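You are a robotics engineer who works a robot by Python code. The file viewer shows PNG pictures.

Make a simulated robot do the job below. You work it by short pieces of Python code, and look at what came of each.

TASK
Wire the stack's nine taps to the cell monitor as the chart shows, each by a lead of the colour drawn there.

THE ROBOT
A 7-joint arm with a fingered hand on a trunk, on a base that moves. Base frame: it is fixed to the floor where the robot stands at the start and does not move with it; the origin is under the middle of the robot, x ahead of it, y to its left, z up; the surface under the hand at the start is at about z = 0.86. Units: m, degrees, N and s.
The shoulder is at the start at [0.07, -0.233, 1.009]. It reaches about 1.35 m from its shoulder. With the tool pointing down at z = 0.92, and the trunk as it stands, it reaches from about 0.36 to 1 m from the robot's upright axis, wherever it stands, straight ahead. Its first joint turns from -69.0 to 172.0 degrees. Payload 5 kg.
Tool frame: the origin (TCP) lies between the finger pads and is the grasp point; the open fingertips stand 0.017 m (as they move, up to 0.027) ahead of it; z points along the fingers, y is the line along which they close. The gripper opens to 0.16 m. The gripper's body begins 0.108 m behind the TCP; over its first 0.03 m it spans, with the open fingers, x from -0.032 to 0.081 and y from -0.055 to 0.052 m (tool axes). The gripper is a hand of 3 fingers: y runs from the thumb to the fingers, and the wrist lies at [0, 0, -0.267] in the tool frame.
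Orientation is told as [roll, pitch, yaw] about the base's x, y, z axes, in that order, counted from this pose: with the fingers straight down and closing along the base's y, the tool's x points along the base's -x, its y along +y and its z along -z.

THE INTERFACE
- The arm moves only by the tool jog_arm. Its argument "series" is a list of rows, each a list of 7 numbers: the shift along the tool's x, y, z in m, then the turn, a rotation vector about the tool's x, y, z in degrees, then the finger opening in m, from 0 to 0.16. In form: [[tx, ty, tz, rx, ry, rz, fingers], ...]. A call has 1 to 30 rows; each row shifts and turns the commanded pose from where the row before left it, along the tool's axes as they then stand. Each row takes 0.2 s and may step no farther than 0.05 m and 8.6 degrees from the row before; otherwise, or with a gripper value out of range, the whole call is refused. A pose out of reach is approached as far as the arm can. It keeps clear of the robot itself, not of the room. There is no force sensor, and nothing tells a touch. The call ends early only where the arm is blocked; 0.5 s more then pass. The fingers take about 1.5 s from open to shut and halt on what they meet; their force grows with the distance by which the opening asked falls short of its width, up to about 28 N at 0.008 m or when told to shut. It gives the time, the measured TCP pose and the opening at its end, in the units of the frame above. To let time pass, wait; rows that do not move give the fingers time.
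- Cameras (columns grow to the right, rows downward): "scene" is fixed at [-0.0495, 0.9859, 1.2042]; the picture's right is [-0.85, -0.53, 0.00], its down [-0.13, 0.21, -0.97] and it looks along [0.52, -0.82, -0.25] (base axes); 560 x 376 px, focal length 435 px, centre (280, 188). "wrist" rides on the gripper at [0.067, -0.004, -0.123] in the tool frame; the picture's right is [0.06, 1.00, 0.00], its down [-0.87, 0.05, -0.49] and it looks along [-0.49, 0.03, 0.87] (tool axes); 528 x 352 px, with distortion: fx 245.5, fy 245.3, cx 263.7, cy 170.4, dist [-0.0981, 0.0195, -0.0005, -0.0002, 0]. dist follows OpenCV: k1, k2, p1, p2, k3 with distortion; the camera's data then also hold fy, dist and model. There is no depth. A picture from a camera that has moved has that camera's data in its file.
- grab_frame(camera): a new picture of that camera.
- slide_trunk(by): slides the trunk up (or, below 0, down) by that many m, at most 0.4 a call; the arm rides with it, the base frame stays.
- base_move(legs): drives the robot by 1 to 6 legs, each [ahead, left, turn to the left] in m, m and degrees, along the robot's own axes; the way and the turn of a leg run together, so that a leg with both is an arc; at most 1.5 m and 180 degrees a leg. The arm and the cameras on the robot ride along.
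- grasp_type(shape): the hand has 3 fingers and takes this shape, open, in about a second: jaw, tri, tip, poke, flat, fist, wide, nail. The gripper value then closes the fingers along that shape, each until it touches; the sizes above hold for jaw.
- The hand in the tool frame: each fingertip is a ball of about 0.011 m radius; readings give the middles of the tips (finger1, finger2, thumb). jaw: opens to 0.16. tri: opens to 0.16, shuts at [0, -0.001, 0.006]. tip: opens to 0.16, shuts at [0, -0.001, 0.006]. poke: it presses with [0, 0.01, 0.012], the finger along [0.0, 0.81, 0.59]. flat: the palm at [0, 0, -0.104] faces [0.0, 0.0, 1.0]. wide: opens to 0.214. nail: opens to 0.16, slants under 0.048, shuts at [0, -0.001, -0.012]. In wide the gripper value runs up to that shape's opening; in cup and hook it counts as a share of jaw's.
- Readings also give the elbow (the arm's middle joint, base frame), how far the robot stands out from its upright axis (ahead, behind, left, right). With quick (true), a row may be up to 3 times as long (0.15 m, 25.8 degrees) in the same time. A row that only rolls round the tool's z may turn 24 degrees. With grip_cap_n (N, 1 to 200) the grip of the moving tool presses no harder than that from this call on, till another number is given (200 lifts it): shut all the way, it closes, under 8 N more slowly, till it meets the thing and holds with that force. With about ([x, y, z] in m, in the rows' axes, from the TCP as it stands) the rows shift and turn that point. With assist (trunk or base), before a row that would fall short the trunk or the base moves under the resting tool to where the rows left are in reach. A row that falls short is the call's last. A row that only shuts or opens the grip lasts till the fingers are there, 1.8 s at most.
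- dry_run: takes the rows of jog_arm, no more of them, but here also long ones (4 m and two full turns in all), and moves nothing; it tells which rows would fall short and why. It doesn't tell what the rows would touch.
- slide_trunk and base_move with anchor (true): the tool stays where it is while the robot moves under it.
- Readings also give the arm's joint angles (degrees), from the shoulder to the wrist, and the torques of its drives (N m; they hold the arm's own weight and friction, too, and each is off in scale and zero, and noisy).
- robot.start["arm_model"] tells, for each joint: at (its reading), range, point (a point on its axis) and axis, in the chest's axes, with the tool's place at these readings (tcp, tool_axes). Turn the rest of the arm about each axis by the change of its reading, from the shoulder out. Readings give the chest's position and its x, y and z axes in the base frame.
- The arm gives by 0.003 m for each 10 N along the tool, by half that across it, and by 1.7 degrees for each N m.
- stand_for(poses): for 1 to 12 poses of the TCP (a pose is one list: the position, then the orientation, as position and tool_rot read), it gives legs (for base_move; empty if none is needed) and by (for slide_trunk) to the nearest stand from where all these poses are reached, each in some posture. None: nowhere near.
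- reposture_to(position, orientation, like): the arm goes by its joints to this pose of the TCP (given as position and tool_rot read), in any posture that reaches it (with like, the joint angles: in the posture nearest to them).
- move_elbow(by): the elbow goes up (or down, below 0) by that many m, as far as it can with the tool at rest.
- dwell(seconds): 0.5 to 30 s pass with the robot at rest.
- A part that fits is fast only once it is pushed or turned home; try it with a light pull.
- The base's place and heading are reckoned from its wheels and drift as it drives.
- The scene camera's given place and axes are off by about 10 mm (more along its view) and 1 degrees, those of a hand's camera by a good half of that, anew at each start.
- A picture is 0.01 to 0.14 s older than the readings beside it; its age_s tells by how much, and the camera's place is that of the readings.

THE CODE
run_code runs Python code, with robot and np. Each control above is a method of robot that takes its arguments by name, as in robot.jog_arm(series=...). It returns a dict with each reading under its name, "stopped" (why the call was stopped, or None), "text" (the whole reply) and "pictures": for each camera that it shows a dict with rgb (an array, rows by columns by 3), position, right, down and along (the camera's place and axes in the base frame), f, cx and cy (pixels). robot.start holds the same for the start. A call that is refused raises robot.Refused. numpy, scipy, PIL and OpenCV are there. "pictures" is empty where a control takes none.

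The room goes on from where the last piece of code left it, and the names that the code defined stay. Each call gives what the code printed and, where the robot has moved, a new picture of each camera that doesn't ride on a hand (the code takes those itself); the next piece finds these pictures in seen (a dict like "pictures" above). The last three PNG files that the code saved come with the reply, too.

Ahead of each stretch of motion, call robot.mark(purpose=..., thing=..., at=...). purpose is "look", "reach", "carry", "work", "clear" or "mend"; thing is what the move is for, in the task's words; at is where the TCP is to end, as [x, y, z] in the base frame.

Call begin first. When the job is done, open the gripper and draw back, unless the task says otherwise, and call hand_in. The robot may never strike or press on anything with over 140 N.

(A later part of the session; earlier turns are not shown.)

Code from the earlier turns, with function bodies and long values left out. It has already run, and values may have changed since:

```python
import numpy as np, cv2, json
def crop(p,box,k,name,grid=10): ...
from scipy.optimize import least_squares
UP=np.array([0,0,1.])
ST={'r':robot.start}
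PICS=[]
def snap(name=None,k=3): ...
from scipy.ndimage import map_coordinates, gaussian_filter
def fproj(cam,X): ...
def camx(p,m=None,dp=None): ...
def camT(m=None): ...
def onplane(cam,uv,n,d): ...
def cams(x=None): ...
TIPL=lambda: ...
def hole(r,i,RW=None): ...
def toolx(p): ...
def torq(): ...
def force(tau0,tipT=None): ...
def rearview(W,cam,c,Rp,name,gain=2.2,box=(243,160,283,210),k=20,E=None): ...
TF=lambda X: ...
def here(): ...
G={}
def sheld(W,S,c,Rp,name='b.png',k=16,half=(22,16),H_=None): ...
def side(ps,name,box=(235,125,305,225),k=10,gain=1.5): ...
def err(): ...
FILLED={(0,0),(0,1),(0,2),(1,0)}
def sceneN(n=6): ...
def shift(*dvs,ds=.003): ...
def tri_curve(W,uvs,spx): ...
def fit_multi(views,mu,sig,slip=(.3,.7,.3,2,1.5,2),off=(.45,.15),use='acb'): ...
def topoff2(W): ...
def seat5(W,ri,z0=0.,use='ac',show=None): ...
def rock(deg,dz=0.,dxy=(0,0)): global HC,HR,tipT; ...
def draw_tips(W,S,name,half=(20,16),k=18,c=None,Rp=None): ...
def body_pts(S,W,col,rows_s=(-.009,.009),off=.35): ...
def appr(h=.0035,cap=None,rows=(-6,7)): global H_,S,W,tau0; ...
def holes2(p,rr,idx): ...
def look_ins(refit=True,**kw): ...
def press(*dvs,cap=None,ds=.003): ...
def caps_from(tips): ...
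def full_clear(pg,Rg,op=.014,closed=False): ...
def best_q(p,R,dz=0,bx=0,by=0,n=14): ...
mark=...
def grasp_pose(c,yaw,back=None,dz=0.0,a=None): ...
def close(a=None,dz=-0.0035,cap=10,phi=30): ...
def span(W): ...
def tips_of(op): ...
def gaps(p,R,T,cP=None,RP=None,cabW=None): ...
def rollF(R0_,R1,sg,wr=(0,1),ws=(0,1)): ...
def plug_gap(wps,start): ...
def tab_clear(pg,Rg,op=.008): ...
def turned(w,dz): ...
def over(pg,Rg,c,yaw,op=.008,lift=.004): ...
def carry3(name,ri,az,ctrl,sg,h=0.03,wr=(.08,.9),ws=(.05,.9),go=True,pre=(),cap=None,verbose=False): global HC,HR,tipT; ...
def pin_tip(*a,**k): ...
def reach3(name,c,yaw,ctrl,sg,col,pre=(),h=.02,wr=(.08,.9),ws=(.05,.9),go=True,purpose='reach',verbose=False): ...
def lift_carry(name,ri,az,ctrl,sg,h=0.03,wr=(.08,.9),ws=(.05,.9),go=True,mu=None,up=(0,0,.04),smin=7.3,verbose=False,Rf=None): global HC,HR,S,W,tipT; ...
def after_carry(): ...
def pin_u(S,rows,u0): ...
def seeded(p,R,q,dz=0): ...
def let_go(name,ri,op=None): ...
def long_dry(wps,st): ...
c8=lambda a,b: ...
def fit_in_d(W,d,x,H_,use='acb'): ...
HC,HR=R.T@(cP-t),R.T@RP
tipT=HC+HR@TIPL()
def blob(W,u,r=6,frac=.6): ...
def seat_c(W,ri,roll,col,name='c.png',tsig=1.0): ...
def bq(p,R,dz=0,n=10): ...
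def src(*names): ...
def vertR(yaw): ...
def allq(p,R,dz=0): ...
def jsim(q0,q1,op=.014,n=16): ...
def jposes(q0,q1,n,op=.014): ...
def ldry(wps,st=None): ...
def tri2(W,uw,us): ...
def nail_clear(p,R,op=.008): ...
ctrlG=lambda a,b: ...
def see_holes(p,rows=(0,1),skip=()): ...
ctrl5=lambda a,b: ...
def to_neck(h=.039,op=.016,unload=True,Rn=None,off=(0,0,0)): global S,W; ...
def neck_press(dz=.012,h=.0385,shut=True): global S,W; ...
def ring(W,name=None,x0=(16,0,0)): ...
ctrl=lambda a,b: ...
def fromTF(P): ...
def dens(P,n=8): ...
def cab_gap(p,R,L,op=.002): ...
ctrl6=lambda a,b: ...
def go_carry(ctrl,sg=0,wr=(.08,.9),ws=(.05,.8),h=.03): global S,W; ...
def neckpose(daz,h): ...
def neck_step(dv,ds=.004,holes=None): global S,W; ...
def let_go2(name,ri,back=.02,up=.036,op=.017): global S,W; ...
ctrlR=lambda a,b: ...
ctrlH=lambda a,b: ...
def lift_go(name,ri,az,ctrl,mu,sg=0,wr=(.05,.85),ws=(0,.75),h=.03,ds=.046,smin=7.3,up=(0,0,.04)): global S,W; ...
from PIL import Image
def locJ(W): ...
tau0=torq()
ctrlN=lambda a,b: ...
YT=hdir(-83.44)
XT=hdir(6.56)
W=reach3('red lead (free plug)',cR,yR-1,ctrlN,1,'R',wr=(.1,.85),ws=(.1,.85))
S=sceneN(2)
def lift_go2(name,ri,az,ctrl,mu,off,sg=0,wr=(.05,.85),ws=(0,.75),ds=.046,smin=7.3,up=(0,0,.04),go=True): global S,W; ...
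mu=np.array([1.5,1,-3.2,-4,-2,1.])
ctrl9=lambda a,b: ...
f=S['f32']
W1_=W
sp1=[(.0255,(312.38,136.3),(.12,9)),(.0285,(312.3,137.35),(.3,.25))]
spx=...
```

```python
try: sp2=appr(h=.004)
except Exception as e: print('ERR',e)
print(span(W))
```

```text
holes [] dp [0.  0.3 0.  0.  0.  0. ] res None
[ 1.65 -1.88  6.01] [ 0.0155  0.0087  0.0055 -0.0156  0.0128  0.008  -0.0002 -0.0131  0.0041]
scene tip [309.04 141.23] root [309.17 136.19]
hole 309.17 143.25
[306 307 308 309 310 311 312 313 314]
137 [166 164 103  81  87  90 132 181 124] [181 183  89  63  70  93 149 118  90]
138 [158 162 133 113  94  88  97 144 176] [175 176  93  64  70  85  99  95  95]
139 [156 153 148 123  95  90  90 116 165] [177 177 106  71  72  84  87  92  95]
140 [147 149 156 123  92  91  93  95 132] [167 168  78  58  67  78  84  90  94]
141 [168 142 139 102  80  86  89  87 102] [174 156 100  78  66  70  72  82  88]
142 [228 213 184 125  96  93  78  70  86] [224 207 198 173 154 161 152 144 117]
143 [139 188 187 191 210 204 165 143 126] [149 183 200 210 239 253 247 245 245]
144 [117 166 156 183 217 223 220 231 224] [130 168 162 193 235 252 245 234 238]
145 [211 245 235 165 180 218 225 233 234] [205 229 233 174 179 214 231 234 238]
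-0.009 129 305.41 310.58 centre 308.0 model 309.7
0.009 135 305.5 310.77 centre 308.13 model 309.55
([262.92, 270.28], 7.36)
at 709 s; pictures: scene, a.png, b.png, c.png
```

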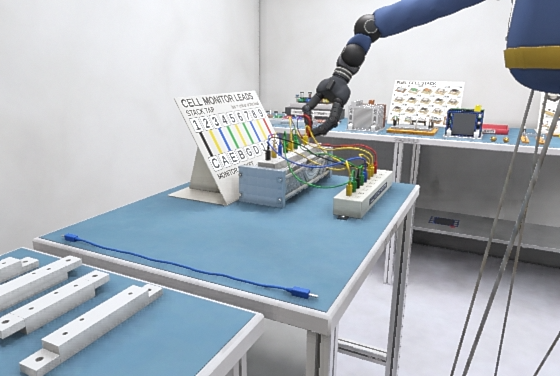

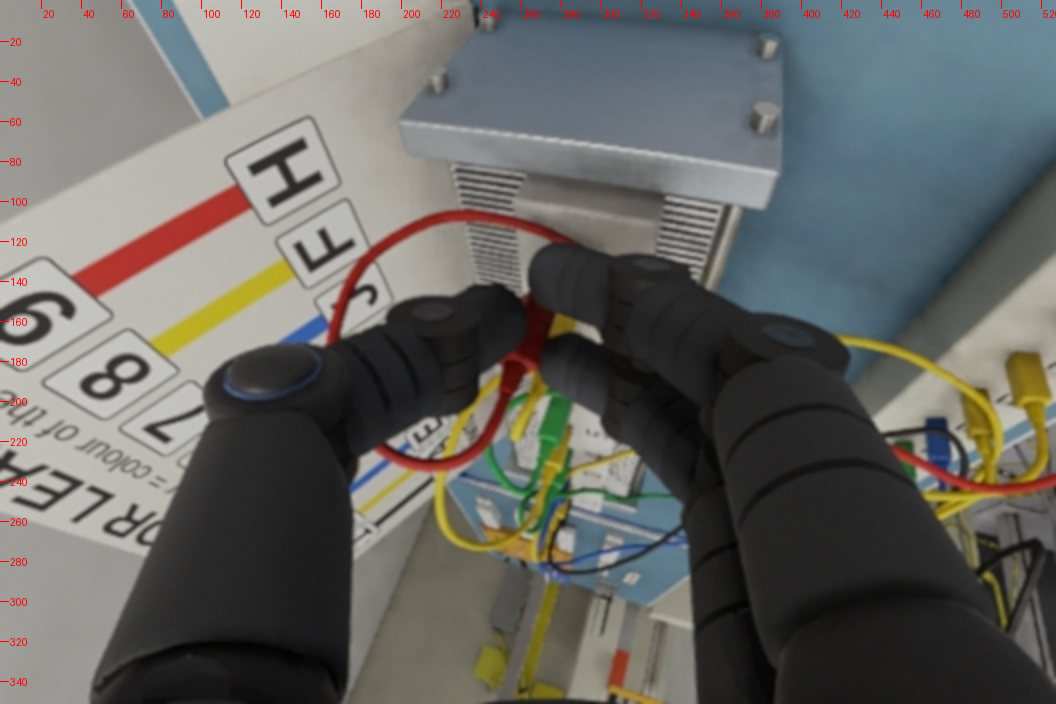

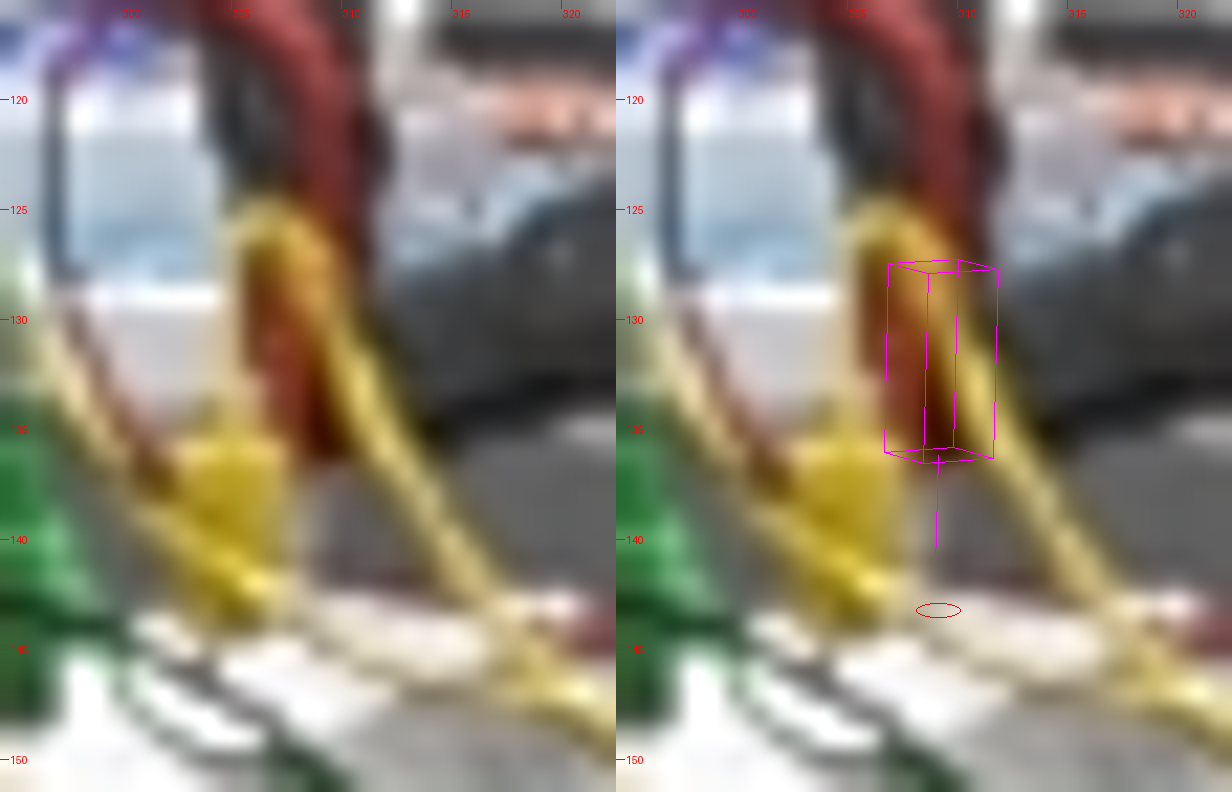

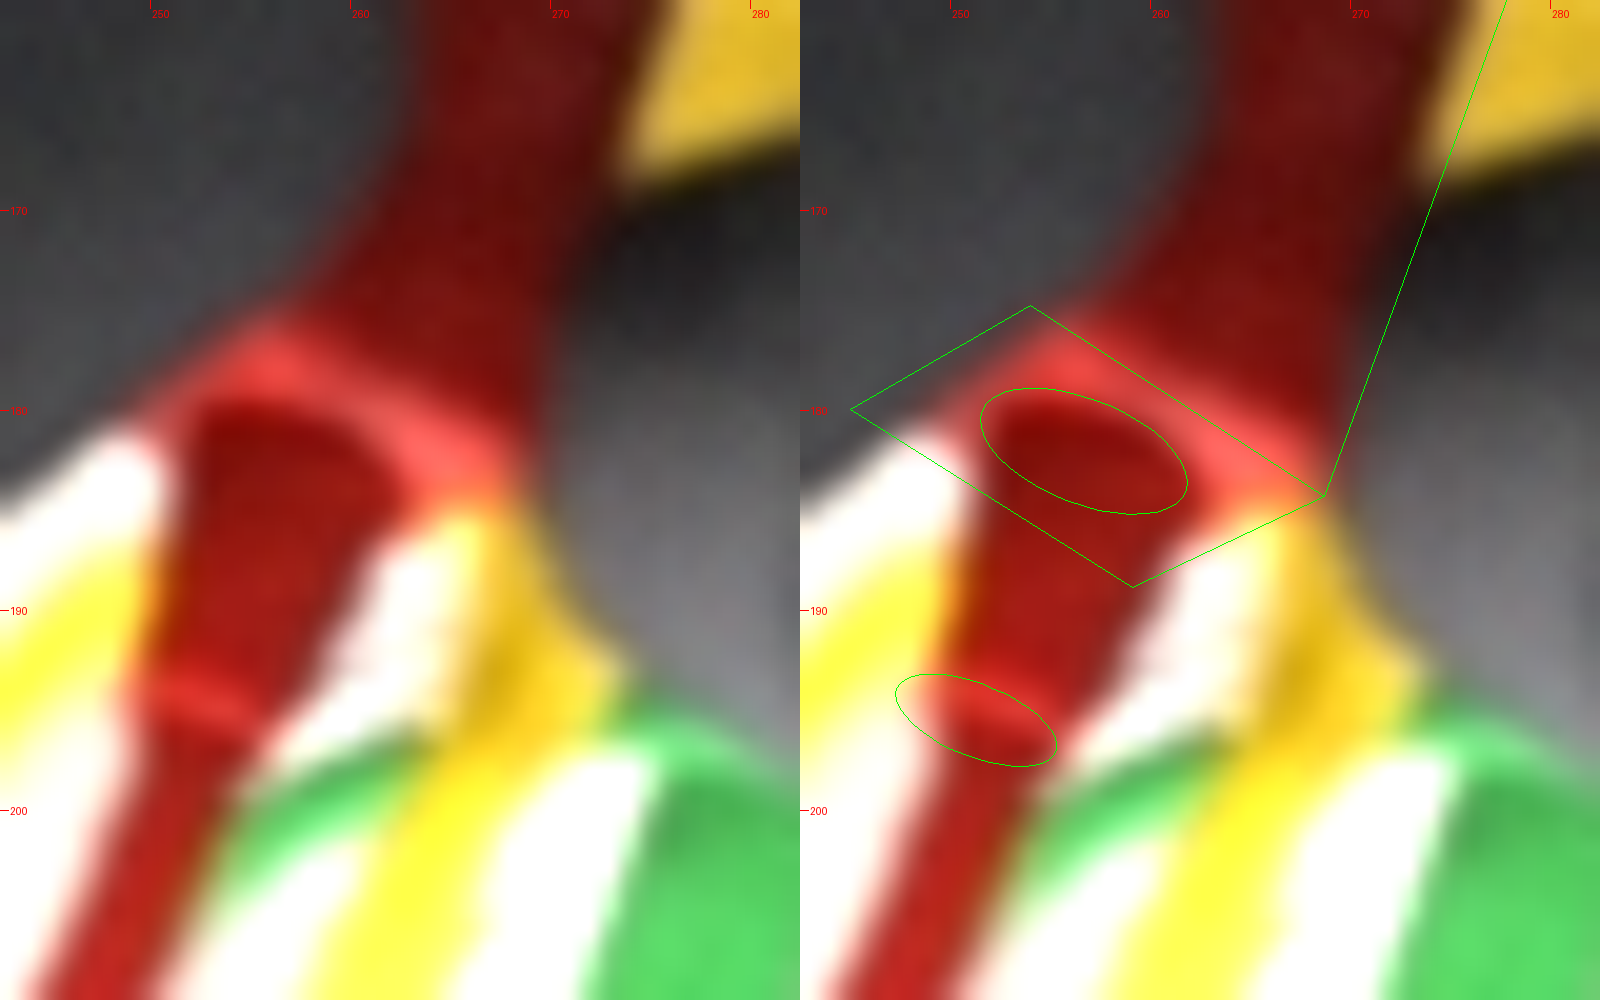

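```python
W2_,S2_=W,S
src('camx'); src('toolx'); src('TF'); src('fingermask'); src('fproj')
def TFi(P): P=np.atleast_2d(P); o=hole(0,0).copy(); o[2]=0; return o+P[:,:1]*XT+P[:,1:2]*YT+P[:,2:3]*UP
print(TF(TFi([[.1,.2,1.]])))
L=[(p['id'],np.round(p['dp'][:3],1).tolist()) for p in PICS[245:] if 'dp' in p and np.abs(p['dp']-G['dp0']).max()>1e-3]; print(L)
e=np.array([.135,0,.285]); e/=np.linalg.norm(e); nT=np.array([-e[2],0,e[0]])
def chartP(a,b,pl=(0,0,0)):
    P=np.array([.071,0,.8606])+a[:,None]*e+b[:,None]*[0,1,0]; return TFi(P+nT*(pl[0]+pl[1]*(a-.1)*10+pl[2]*(b-.25)*10)[:,None]/1e3)
A_,B_=np.meshgrid(np.arange(0.0,.24,.001),np.arange(.1,.35,.001),indexing='ij')
def ortho(p,pl=(0,0,0)):
    U=fproj(camx(p),chartP(A_.ravel(),B_.ravel(),pl)); return np.dstack([map_coordinates(p['rgb'][...,k].astype(float),U.T[::-1],order=1).reshape(A_.shape) for k in range(3)])[::-1]
ims=[ortho(PICS[i]) for i in (251,273,312,321,326,330)]+[ortho(W1_),ortho(W)]
Image.fromarray(np.vstack([np.hstack(ims[:4]),np.hstack(ims[4:])]).astype(np.uint8)).resize((1500,720)).save('a.png')
```

```text
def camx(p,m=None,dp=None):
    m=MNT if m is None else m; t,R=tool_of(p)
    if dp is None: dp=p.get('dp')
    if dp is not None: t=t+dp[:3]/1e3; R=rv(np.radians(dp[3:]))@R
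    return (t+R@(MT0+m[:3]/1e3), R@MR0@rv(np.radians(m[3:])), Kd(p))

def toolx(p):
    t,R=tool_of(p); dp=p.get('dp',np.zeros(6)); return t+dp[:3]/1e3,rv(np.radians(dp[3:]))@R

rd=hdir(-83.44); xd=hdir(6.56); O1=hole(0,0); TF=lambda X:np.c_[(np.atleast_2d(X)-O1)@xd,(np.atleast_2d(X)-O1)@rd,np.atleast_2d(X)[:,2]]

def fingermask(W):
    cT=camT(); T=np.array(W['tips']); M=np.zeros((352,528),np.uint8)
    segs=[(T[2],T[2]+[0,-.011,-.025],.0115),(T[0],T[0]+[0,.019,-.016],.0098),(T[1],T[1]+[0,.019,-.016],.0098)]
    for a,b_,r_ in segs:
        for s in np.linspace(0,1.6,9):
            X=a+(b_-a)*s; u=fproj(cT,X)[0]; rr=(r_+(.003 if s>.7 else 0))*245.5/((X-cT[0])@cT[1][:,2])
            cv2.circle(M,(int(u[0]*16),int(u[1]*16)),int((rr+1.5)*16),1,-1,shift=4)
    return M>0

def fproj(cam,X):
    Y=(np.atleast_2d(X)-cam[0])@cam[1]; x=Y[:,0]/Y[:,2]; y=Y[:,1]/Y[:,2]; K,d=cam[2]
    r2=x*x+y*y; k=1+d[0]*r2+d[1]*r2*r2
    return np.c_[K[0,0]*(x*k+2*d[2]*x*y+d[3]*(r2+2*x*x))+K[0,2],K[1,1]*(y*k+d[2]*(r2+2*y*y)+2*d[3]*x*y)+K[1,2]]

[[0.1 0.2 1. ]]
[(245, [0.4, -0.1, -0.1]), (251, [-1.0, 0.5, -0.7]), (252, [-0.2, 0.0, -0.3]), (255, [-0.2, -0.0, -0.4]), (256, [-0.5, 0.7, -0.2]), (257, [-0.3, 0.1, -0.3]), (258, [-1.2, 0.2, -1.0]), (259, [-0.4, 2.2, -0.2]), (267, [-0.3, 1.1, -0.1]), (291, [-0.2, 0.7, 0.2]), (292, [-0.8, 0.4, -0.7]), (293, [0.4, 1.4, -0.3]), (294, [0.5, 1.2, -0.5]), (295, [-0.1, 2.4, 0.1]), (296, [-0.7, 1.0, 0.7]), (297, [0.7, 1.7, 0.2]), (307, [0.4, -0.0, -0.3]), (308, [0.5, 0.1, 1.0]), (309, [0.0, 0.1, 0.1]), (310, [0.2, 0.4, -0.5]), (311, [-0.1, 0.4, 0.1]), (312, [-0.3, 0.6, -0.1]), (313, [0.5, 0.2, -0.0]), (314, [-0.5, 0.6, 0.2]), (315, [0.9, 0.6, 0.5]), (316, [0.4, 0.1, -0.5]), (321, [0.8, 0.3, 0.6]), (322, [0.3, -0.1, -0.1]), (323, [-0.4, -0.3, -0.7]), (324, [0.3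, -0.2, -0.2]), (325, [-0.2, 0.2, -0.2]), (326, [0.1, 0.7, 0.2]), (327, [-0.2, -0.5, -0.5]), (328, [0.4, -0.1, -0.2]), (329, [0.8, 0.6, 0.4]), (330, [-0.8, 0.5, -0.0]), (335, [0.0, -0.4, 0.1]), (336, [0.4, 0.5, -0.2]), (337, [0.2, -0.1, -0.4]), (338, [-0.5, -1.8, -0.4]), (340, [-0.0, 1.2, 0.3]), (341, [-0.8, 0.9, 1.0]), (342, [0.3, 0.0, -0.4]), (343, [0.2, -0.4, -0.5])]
at 709 s; pictures: a.png
```

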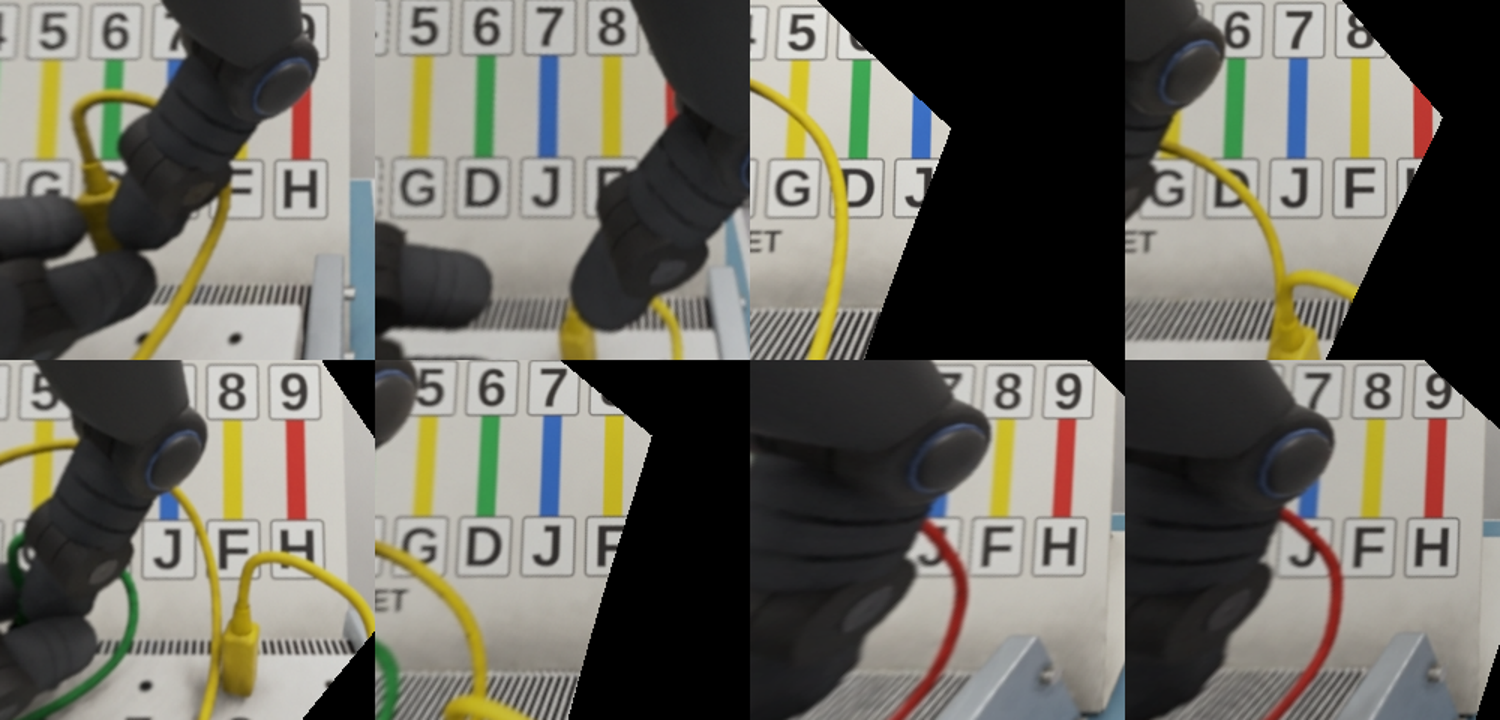

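```python
RES=.0005
def patch(p,a0,b0,pl,half):
    k=int(half/RES); a,b=np.meshgrid(a0+np.arange(-k,k+1)*RES,b0+np.arange(-k,k+1)*RES,indexing='ij'); X=chartP(a.ravel(),b.ravel(),pl); C=camx(p)
    if ((X-C[0])@C[1][:,2]).min()<.03: return None
    Y=(X-C[0])@C[1]
    if np.abs(Y[:,:2]/Y[:,2:]).max()>1.5: return None
    U=fproj(C,X); g=p['rgb'][...,1].astype(np.float32)
    return cv2.GaussianBlur(map_coordinates(g,U.T[::-1],order=1,cval=0).reshape(a.shape).astype(np.float32),(0,0),1.5)
# landmark guesses (a,b) and the picture that serves as template
def ab(px,py): return (0.239-py/1.5/1000,0.1+px/1.5/1000)
LM={'5':(273,ab(50,28)),'6':(273,ab(112,28)),'7':(273,ab(175,28)),'8':(326,ab(231,30)),'9':(326,ab(294,30)),'G':(273,ab(43,188)),'D':(273,ab(107,188)),'J':(273,ab(171,188)),'F':(321,ab(232,188)),'H':(251,ab(299,188))}
Fsave=set(FILLED); FILLED.clear(); IDS=[i for i in list(range(251,274))+list(range(307,331))]; HO={}
for i in IDS:
    o=holes2(PICS[i],0,range(9)); o=[x for x in o if x[1]>=(5 if i<307 else 6) and not(x[1]==7 and i>253)]
    if o: HO[i]=o
FILLED.update(Fsave); print({i:[x[1] for x in o] for i,o in HO.items()})
def match(p,T,a0,b0,pl,rng):
    P=patch(p,a0,b0,pl,.017+rng)
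    if P is None: return None
    r=cv2.matchTemplate(P,T,cv2.TM_CCOEFF_NORMED); i,j=np.unravel_index(r.argmax(),r.shape)
    if not(0<i<r.shape[0]-1 and 0<j<r.shape[1]-1): return None
    sp=lambda a,b,c:(a-c)/(2*(a-2*b+c)); di=i+sp(*r[i-1:i+2,j])-(r.shape[0]-1)/2; dj=j+sp(*r[i,j-1:j+2])-(r.shape[1]-1)/2
    return r.max(),fproj(camx(p),chartP(np.array([a0+di*RES]),np.array([b0+dj*RES]),pl))[0]
pl=np.zeros(3); LAB={k:np.array(v[1]) for k,v in LM.items()}; QS=[W1_['id'],W2_['id']]
for it,(rng,thr) in enumerate(((.012,.85),(.004,.93),(.003,.95))):
    TP={k:patch(PICS[LM[k][0]],*LAB[k],pl,.017) for k in LM}; OB=[]
    for i in list(HO)+QS:
        for k in LM:
            m=match(PICS[i],TP[k],*LAB[k],pl,rng)
            if m is not None and m[0]>thr: OB.append((i,k,m[1]))
    ids=sorted({o[0] for o in OB}); ks=list(LM)
    def un(x): return x[:3],{k:LAB[k]+x[3+2*j:5+2*j]/1e3 for j,k in enumerate(ks)},{i:x[23+6*j:29+6*j] for j,i in enumerate(ids)}
    def f(x):
        p_,L_,D=un(x); Cs={i:camx(PICS[i],None,D[i]) for i in ids}; r=[(fproj(Cs[i],chartP(L_[k][:1],L_[k][1:],p_))[0]-u)/.25 for i,k,u in OB]
        r+=[(fproj(Cs[i],hole(0,o[1]))[0]-o[3])/.15 for i in ids for o in HO.get(i,[])]+[(D[i]-G['dp0'])/np.array([.7,.7,.7,.1,.1,.1]) for i in ids]+[x[3:23]*.01]
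        return np.concatenate(r)
    o=least_squares(f,np.r_[pl,np.zeros(20),np.tile(G['dp0'],len(ids))],loss='soft_l1',max_nfev=12); pl,LAB,DD=un(o.x)
    print(len(OB),len(ids),'plane',pl.round(2),'rms',np.sqrt(np.mean(o.fun[:2*len(OB)]**2)).round(2)*.25,[(q,[k for i,k,_ in OB if i==q],DD[q].round(2)) for q in QS if q in DD])
```

```text
{251: [8], 252: [8], 255: [8], 258: [8], 259: [8], 308: [6], 309: [6], 310: [6], 312: [6], 313: [6], 314: [6], 315: [6], 316: [6], 321: [6], 322: [6], 323: [6], 324: [6], 325: [6], 326: [6], 327: [6], 328: [6], 329: [6], 330: [6]}
80 25 plane [-1.58 -1.94  0.11] rms 0.3175 [(348, ['F', 'H'], array([-0.85,  1.09,  0.25,  0.1 ,  0.01,  1.14])), (349, ['F', 'H'], array([-0.75,  1.1 ,  0.17,  0.07,  0.01,  0.74]))]
64 24 plane [-2.53 -3.38  0.26] rms 0.2025 [(349, ['H'], array([-0.94,  1.3 ,  0.02,  0.03,  0.04,  0.37]))]
57 23 plane [-2.74 -4.31  0.55] rms 0.17 []
at 709 s; pictures: none, as the robot has not moved
```

```python
from scipy.sparse import lil_matrix
for it,(rng,thr,loss) in enumerate(((.012,.85,'linear'),(.006,.9,'soft_l1'),(.004,.93,'soft_l1'))):
    TP={k:patch(PICS[LM[k][0]],*LAB[k],pl,.017) for k in LM}; OB=[]
    for i in list(HO)+QS:
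        for k in LM:
            m=match(PICS[i],TP[k],*LAB[k],pl,rng)
            if m is not None and m[0]>thr: OB.append((i,k,m[1]))
    ids=sorted({o[0] for o in OB})
    o=least_squares(f,np.r_[pl,np.zeros(20),np.tile(G['dp0'],len(ids))],loss=loss,max_nfev=25,x_scale='jac'); pl,LAB,DD=un(o.x)
    print(len(OB),len(ids),'plane',pl.round(2),'rms',np.sqrt(np.mean(o.fun[:2*len(OB)]**2)).round(2)*.25,[(q,[k for i,k,_ in OB if i==q],DD[q].round(2)) for q in QS if q in DD])
ims=[ortho(PICS[i],pl) for i in (251,273,312,321,326,330)]+[ortho(W1_,pl),ortho(W,pl)]
Image.fromarray(np.vstack([np.hstack(ims[:4]),np.hstack(ims[4:])]).astype(np.uint8)).resize((1500,720)).save('a.png')
print({k:(v*1e3).round(1).tolist() for k,v in LAB.items()}); print({i:DD[i].round(1).tolist() for i in ids})
```

```text
91 25 plane [-6.87 -8.14  0.01] rms 0.11 [(348, ['8', '9', 'F', 'H'], array([-0.89,  0.65,  0.4 ,  0.  , -0.03,  0.05])), (349, ['8', 'F', 'H'], array([-0.02,  0.79, -0.13,  0.  ,  0.02,  0.02]))]
86 25 plane [-7.05 -8.05 -0.22] rms 0.0725 [(348, ['8', '9', 'F', 'H'], array([-0.97,  0.42,  0.52,  0.01, -0.03,  0.03])), (349, ['8', 'F', 'H'], array([ 0.01,  0.7 , -0.08,  0.01,  0.02,  0.01]))]
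81 25 plane [-7.06 -7.9  -0.28] rms 0.0575 [(348, ['8', '9', 'F', 'H'], array([-1.03,  0.33,  0.6 ,  0.01, -0.03,  0.02])), (349, ['8', 'F', 'H'], array([-0.07,  0.59,  0.02,  0.02,  0.02,  0.  ]))]
{'5': [215.3, 123.0], '6': [216.8, 165.7], '7': [216.6, 207.9], '8': [222.1, 254.2], '9': [221.8, 298.5], 'G': [111.2, 120.2], 'D': [111.4, 161.7], 'J': [111.1, 205.0], 'F': [111.6, 255.5], 'H': [113.6, 298.7]}
{251: [-1.2, 0.4, -0.5, -0.0, 0.0, 0.0], 252: [-0.5, -0.1, -0.1, -0.0, -0.0, 0.0], 255: [-0.4, -0.1, -0.2, 0.0, -0.0, 0.0], 258: [-1.5, 0.2, -0.7, -0.0, 0.0, 0.1], 259: [-0.3, 2.2, -0.2, 0.0, -0.0, -0.0], 308: [0.6, 0.2, 0.8, 0.0, -0.0, -0.1], 309: [0.1, 0.2, -0.1, -0.0, 0.0, -0.0], 310: [0.3, 0.5, -0.6, -0.0, 0.1, -0.1], 312: [-0.2, 0.5, 0.1, -0.0, 0.0, -0.1], 313: [0.6, -1.3, -0.1, 0.0, -0.1, 0.2], 314: [-0.4, -0.9, 0.2, 0.0, -0.1, 0.2], 315: [1.0, -0.6, 0.7, 0.0, -0.1, 0.1], 316: [0.6, 0.2, -0.7, -0.0, 0.1, -0.1], 321: [0.6, 0.1, 0.9, 0.0, -0.0, -0.1], 322: [0.5, 0.1, -0.5, -0.0, 0.0, 0.0], 323: [-0.2, 0.0, -1.1, -0.0, 0.0, -0.0], 324: [0.1, -0.5, 0.1, -0.0, 0.0, -0.0], 325: [-0.1, 0.3, -0.5, 0.0, 0.0, 0.0], 326: [0.3, 0.8, -0.1, 0.0, 0.0, 0.0], 327: [0.1, -0.4, -0.8, -0.0, 0.0, 0.0], 328: [0.2, -0.6, 0.5, -0.0, -0.1, -0.0], 329: [0.8, 0.3, 0.7, 0.0, 0.0, -0.1], 330: [-0.7, 0.8, -0.4, 0.0, 0.0, 0.0], 348: [-1.0, 0.3, 0.6, 0.0, -0.0, 0.0], 349: [-0.1, 0.6, 0.0, 0.0, 0.0, 0.0]}
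at 709 s; pictures: a.png
```

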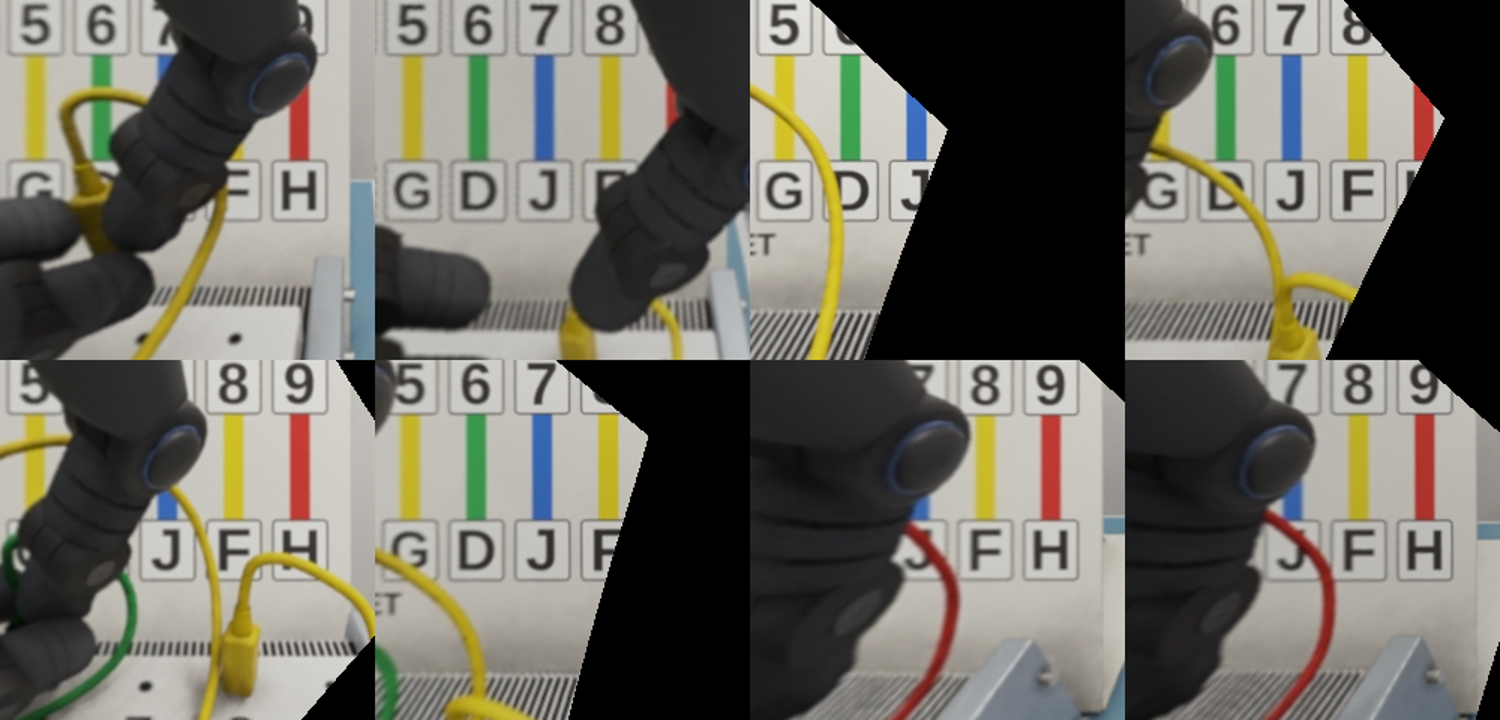

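```python
PL,LABc,TPc=pl.copy(),dict(LAB),dict(TP)   # templates of the last round; LAB are their adjusted places
def loc_chart(p,holes=(),thr=.93):
    ob=[]
    for k in LM:
        m=match(p,TPc[k],*LABc[k],PL,.005)
        if m is not None and m[0]>thr: ob.append((k,m[1]))
    def g(d):
        C=camx(p,None,d); return np.r_[np.ravel([(fproj(C,chartP(LABc[k][:1],LABc[k][1:],PL))[0]-u)/.15 for k,u in ob]),np.ravel([(fproj(C,hole(o[0],o[1]))[0]-o[3])/.15 for o in holes]),(d-G['dp0'])/np.array([.8,.8,.8,.08,.08,.08])]
    o=least_squares(g,G['dp0'].copy(),loss='soft_l1'); p['dp']=o.x; print('chart',[k for k,_ in ob],'dp',o.x.round(2),'res',np.abs(o.fun[:-6]).max().round(1) if len(o.fun)>6 else None)
loc_chart(W1_); loc_chart(W2_)
sp2=[(.0255,(308.6,139.7),(.25,9)),(.0135,(308.5,136.3),(.6,.3))]
fit_multi([(W1_,sp1),(W2_,sp2)],mu,[1.5,1.5,1.5,6,4,4],slip=(.5,.8,.6,3,2.5,2.5),off=(.05,.1),use='acrb'); sheld(W,S,HC,HR,half=(14,18),k=22,H_=G['H']); rearview(W,camT(),HC,HR,'c.png',1.5)
print((toolx(W)[1]@HR[:,0]).round(3))
spx=[(297,120),(297,128),(298.5,132),(301,137),(304,139.5),(308,141),(312,142),(318,143.5),(323,144)]
RL=tri_curve(W,[(180,135),(195,118),(215,109),(235,107),(255,110),(270,114),(283,119)],spx)
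```

```text
chart ['8', '9', 'F', 'H'] dp [-1.18  0.21  0.69  0.   -0.03  0.02] res 0.5
chart ['8', 'F', 'H'] dp [-0.04  0.66 -0.    0.02  0.02 -0.01] res 0.3
[[ 1.7  1.3 -4.8 -6.2  0.2 -3. ]
 [ 1.6  0.9 -4.6 -6.1  0.5 -1.2]] off 0.04 tip-hole [2.49 0.24 5.95] +- [0.5 1.5 0.6]
scene tip [308.49 141.31] root [308.82 136.27]
[ 0.031  0.027 -0.999]
(180, 135) [0.053 0.311 1.011] 0.0
(195, 118) [0.049 0.314 0.998] 0.0
(215, 109) [0.04  0.312 0.985] 0.0
(235, 107) [0.029 0.31  0.978] 0.0
(255, 110) [0.017 0.307 0.974] 0.1
(270, 114) [0.006 0.304 0.973] 0.1
(283, 119) [-0.003  0.301  0.973] 0.1
at 709 s; pictures: b.png, c.png
```

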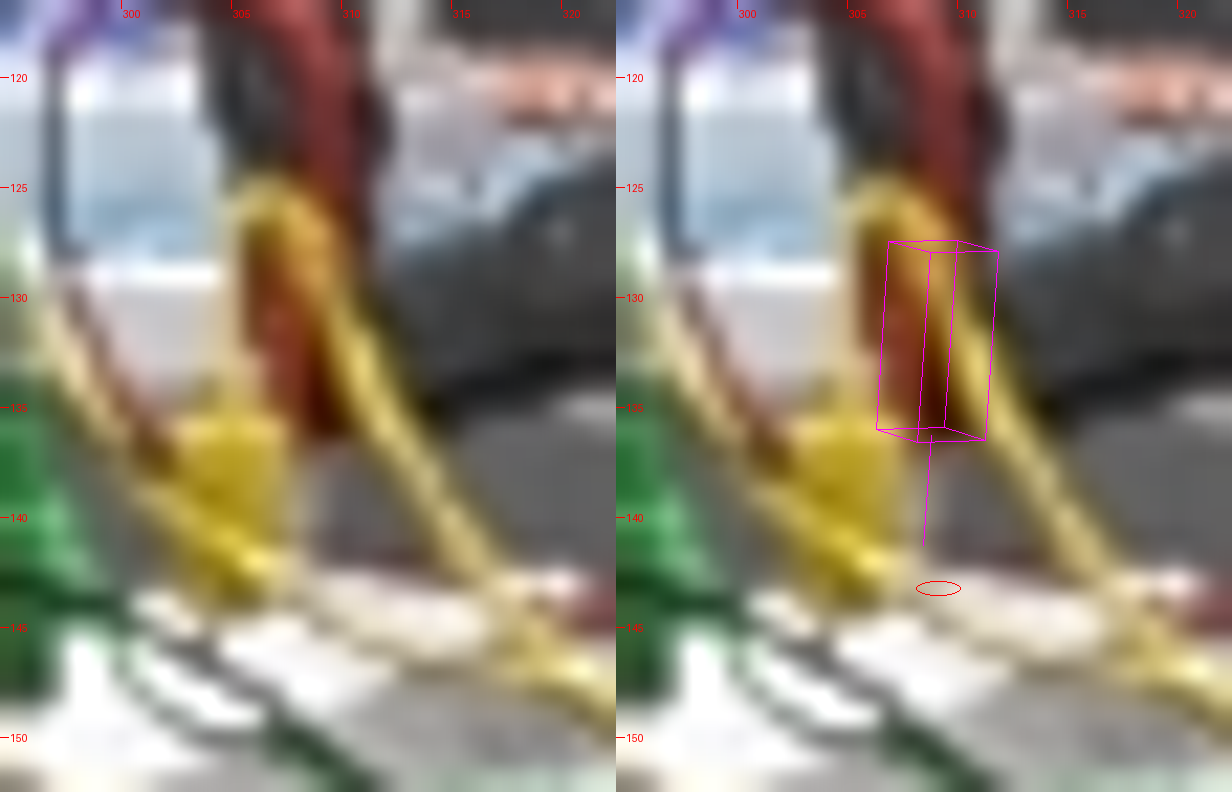

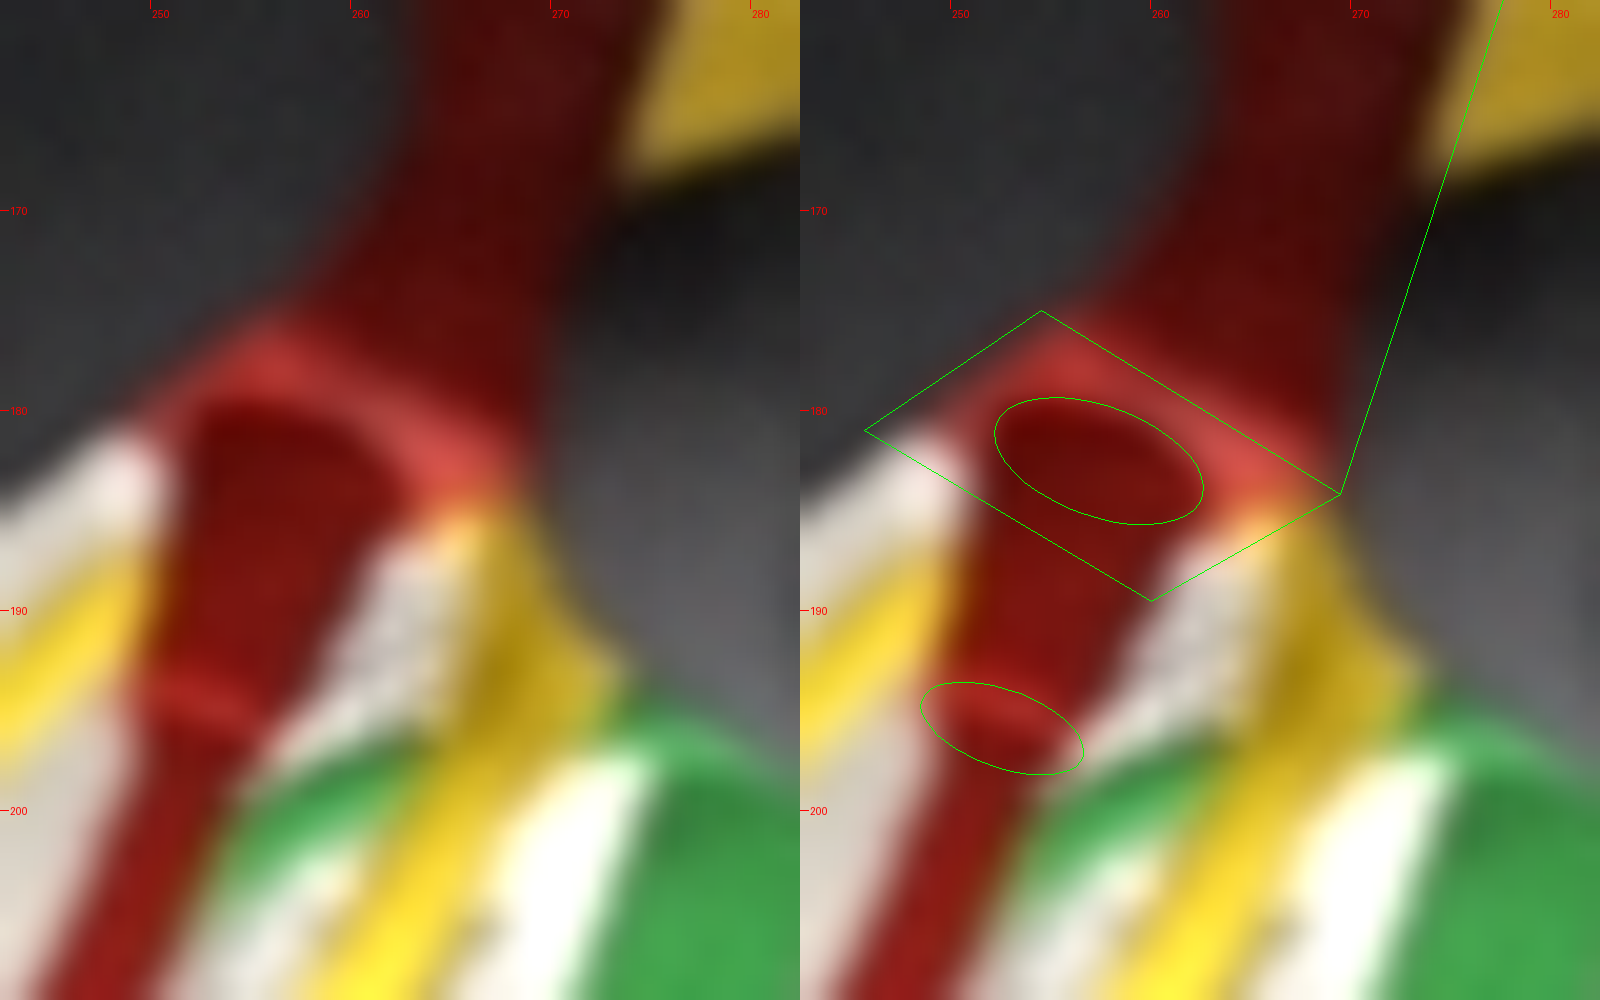

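```python
def look_ins2():
    H_=G['H']; W=snap(); 
    if G['ri'][0]==0: loc_chart(W,see_holes(W,rows=(0,)))
    else: loc_mon(W)
    S=sceneN(2); Wp=G['Wa']; G['Wa'],G['Sa']=W,S
    t,R=toolx(W); print('tip-hole',((t+R@tipT-H_)*1e3).round(2),'F',force(tau0,tipT).round(1),'tips y',np.array(ST['r']['fingertips'])[:,1],'h',((t+np.array(ST['r']['fingertips'])@R.T-H_)[:,2]*1e3).round(1)); sheld(W,S,HC,HR,half=(14,18),k=22,H_=H_); print('scene hole',fproj(cams(),H_)[0].round(2))
    side([Wp,W],'c.png',box=(240,150,290,215),k=12,gain=1.6); crop(W,(160,80,380,240),5,'a.png',grid=20); return W
look_ins_old=look_ins; look_ins=look_ins2
mark('work','red lead into tap 9',here()[0]+[0,0,-.02])
tau0=torq(); W=shift([-2.0,-0.5,-2.2],[0,0,-2.3],[0,0,-5.6])
```

```text
chart ['8', 'H'] dp [-0.13  0.11 -0.29  0.    0.01 -0.01] res 0.1
tip-hole [ 0.26  0.88 -3.98] F [0.4 0.4 2.4] tips y [ 0.0087  0.0129 -0.0131] h [20.  31.7 34.7]
scene tip [308.93 144.53] root [309.27 139.5 ]
scene hole [309.17 143.25]
at 710 s; pictures: scene, b.png, c.png, a.png
```

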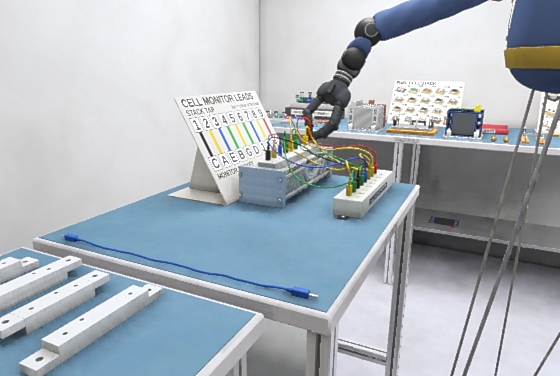

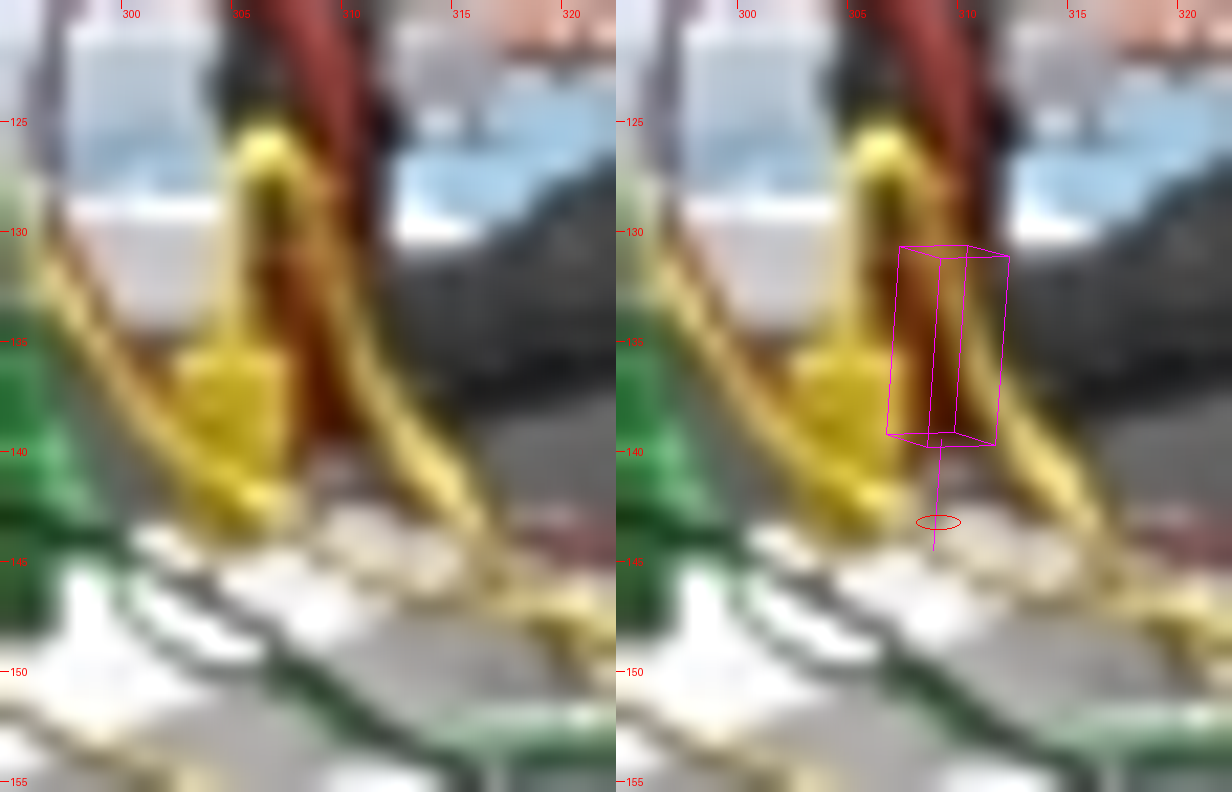

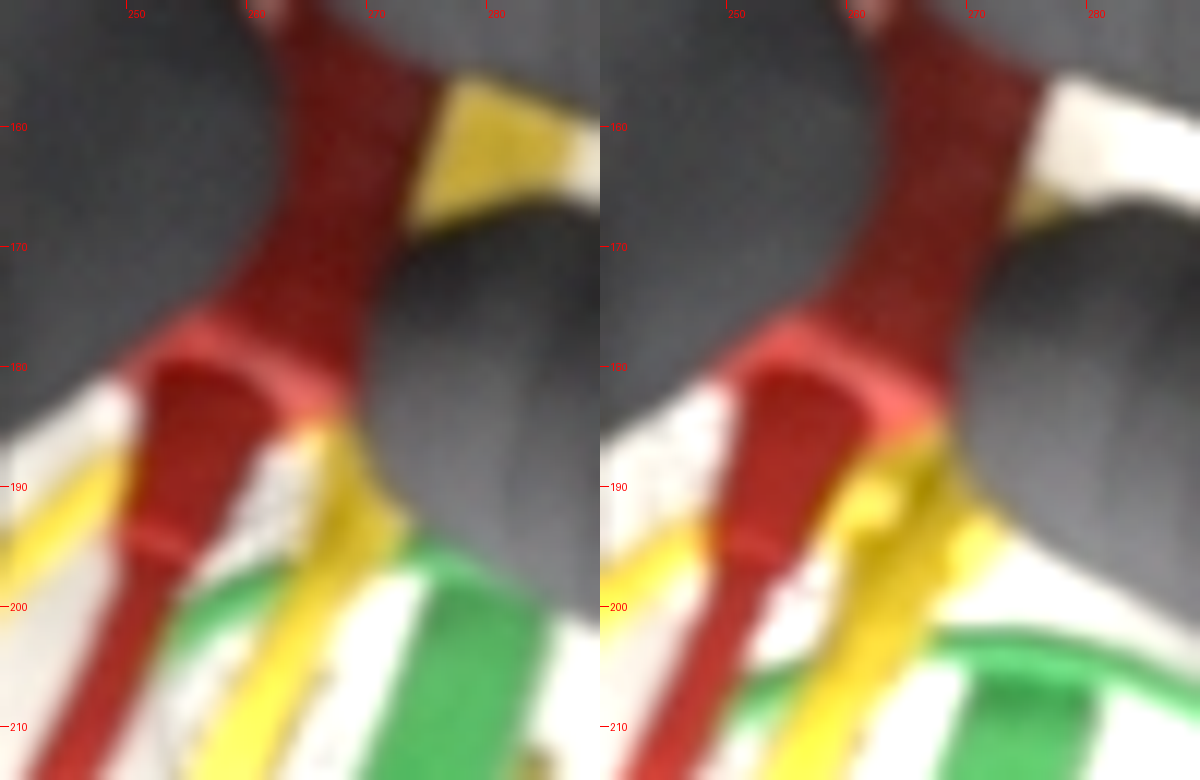

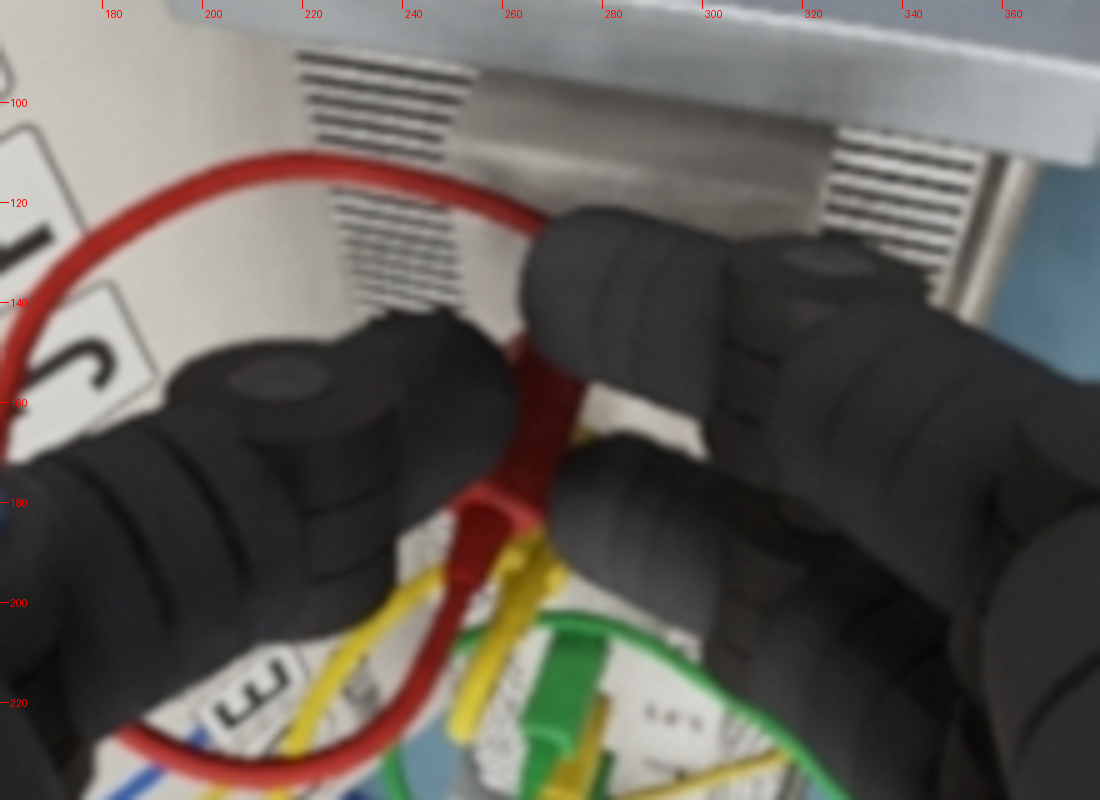

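```python
print(TF(onplane(camx(W),[(250,118),(260,121.5),(266,124)],UP,.9718)).round(4)); o=topoff2(W)
```

```text
[[0.0154 0.3053 0.9718]
 [0.0085 0.3037 0.9718]
 [0.0043 0.3024 0.9718]]
top off xy, proud [-0.76 -0.2  12.43] slip in picture [-0.33 -0.49]
at 710 s; pictures: none, as the robot has not moved
```

```python
W,o=press([0.4,0.1,-3],[0,0,-8.5],cap=200)
```

```text
chart ['8', 'H'] dp [-0.96  1.37  0.05  0.02  0.02  0.  ] res 0.3
tip-hole [  0.24   1.42 -11.19] F [ 1.   0.7 13.4] tips y [ 0.001   0.0139 -0.0088] h [18.1 24.5 28.3]
scene tip [308.79 146.81] root [309.15 141.79]
scene hole [309.17 143.25]
top off xy, proud [-2.21  0.63  5.74] slip in picture [ 1.15 -1.14]
at 711 s; pictures: scene, b.png, c.png, a.png
```

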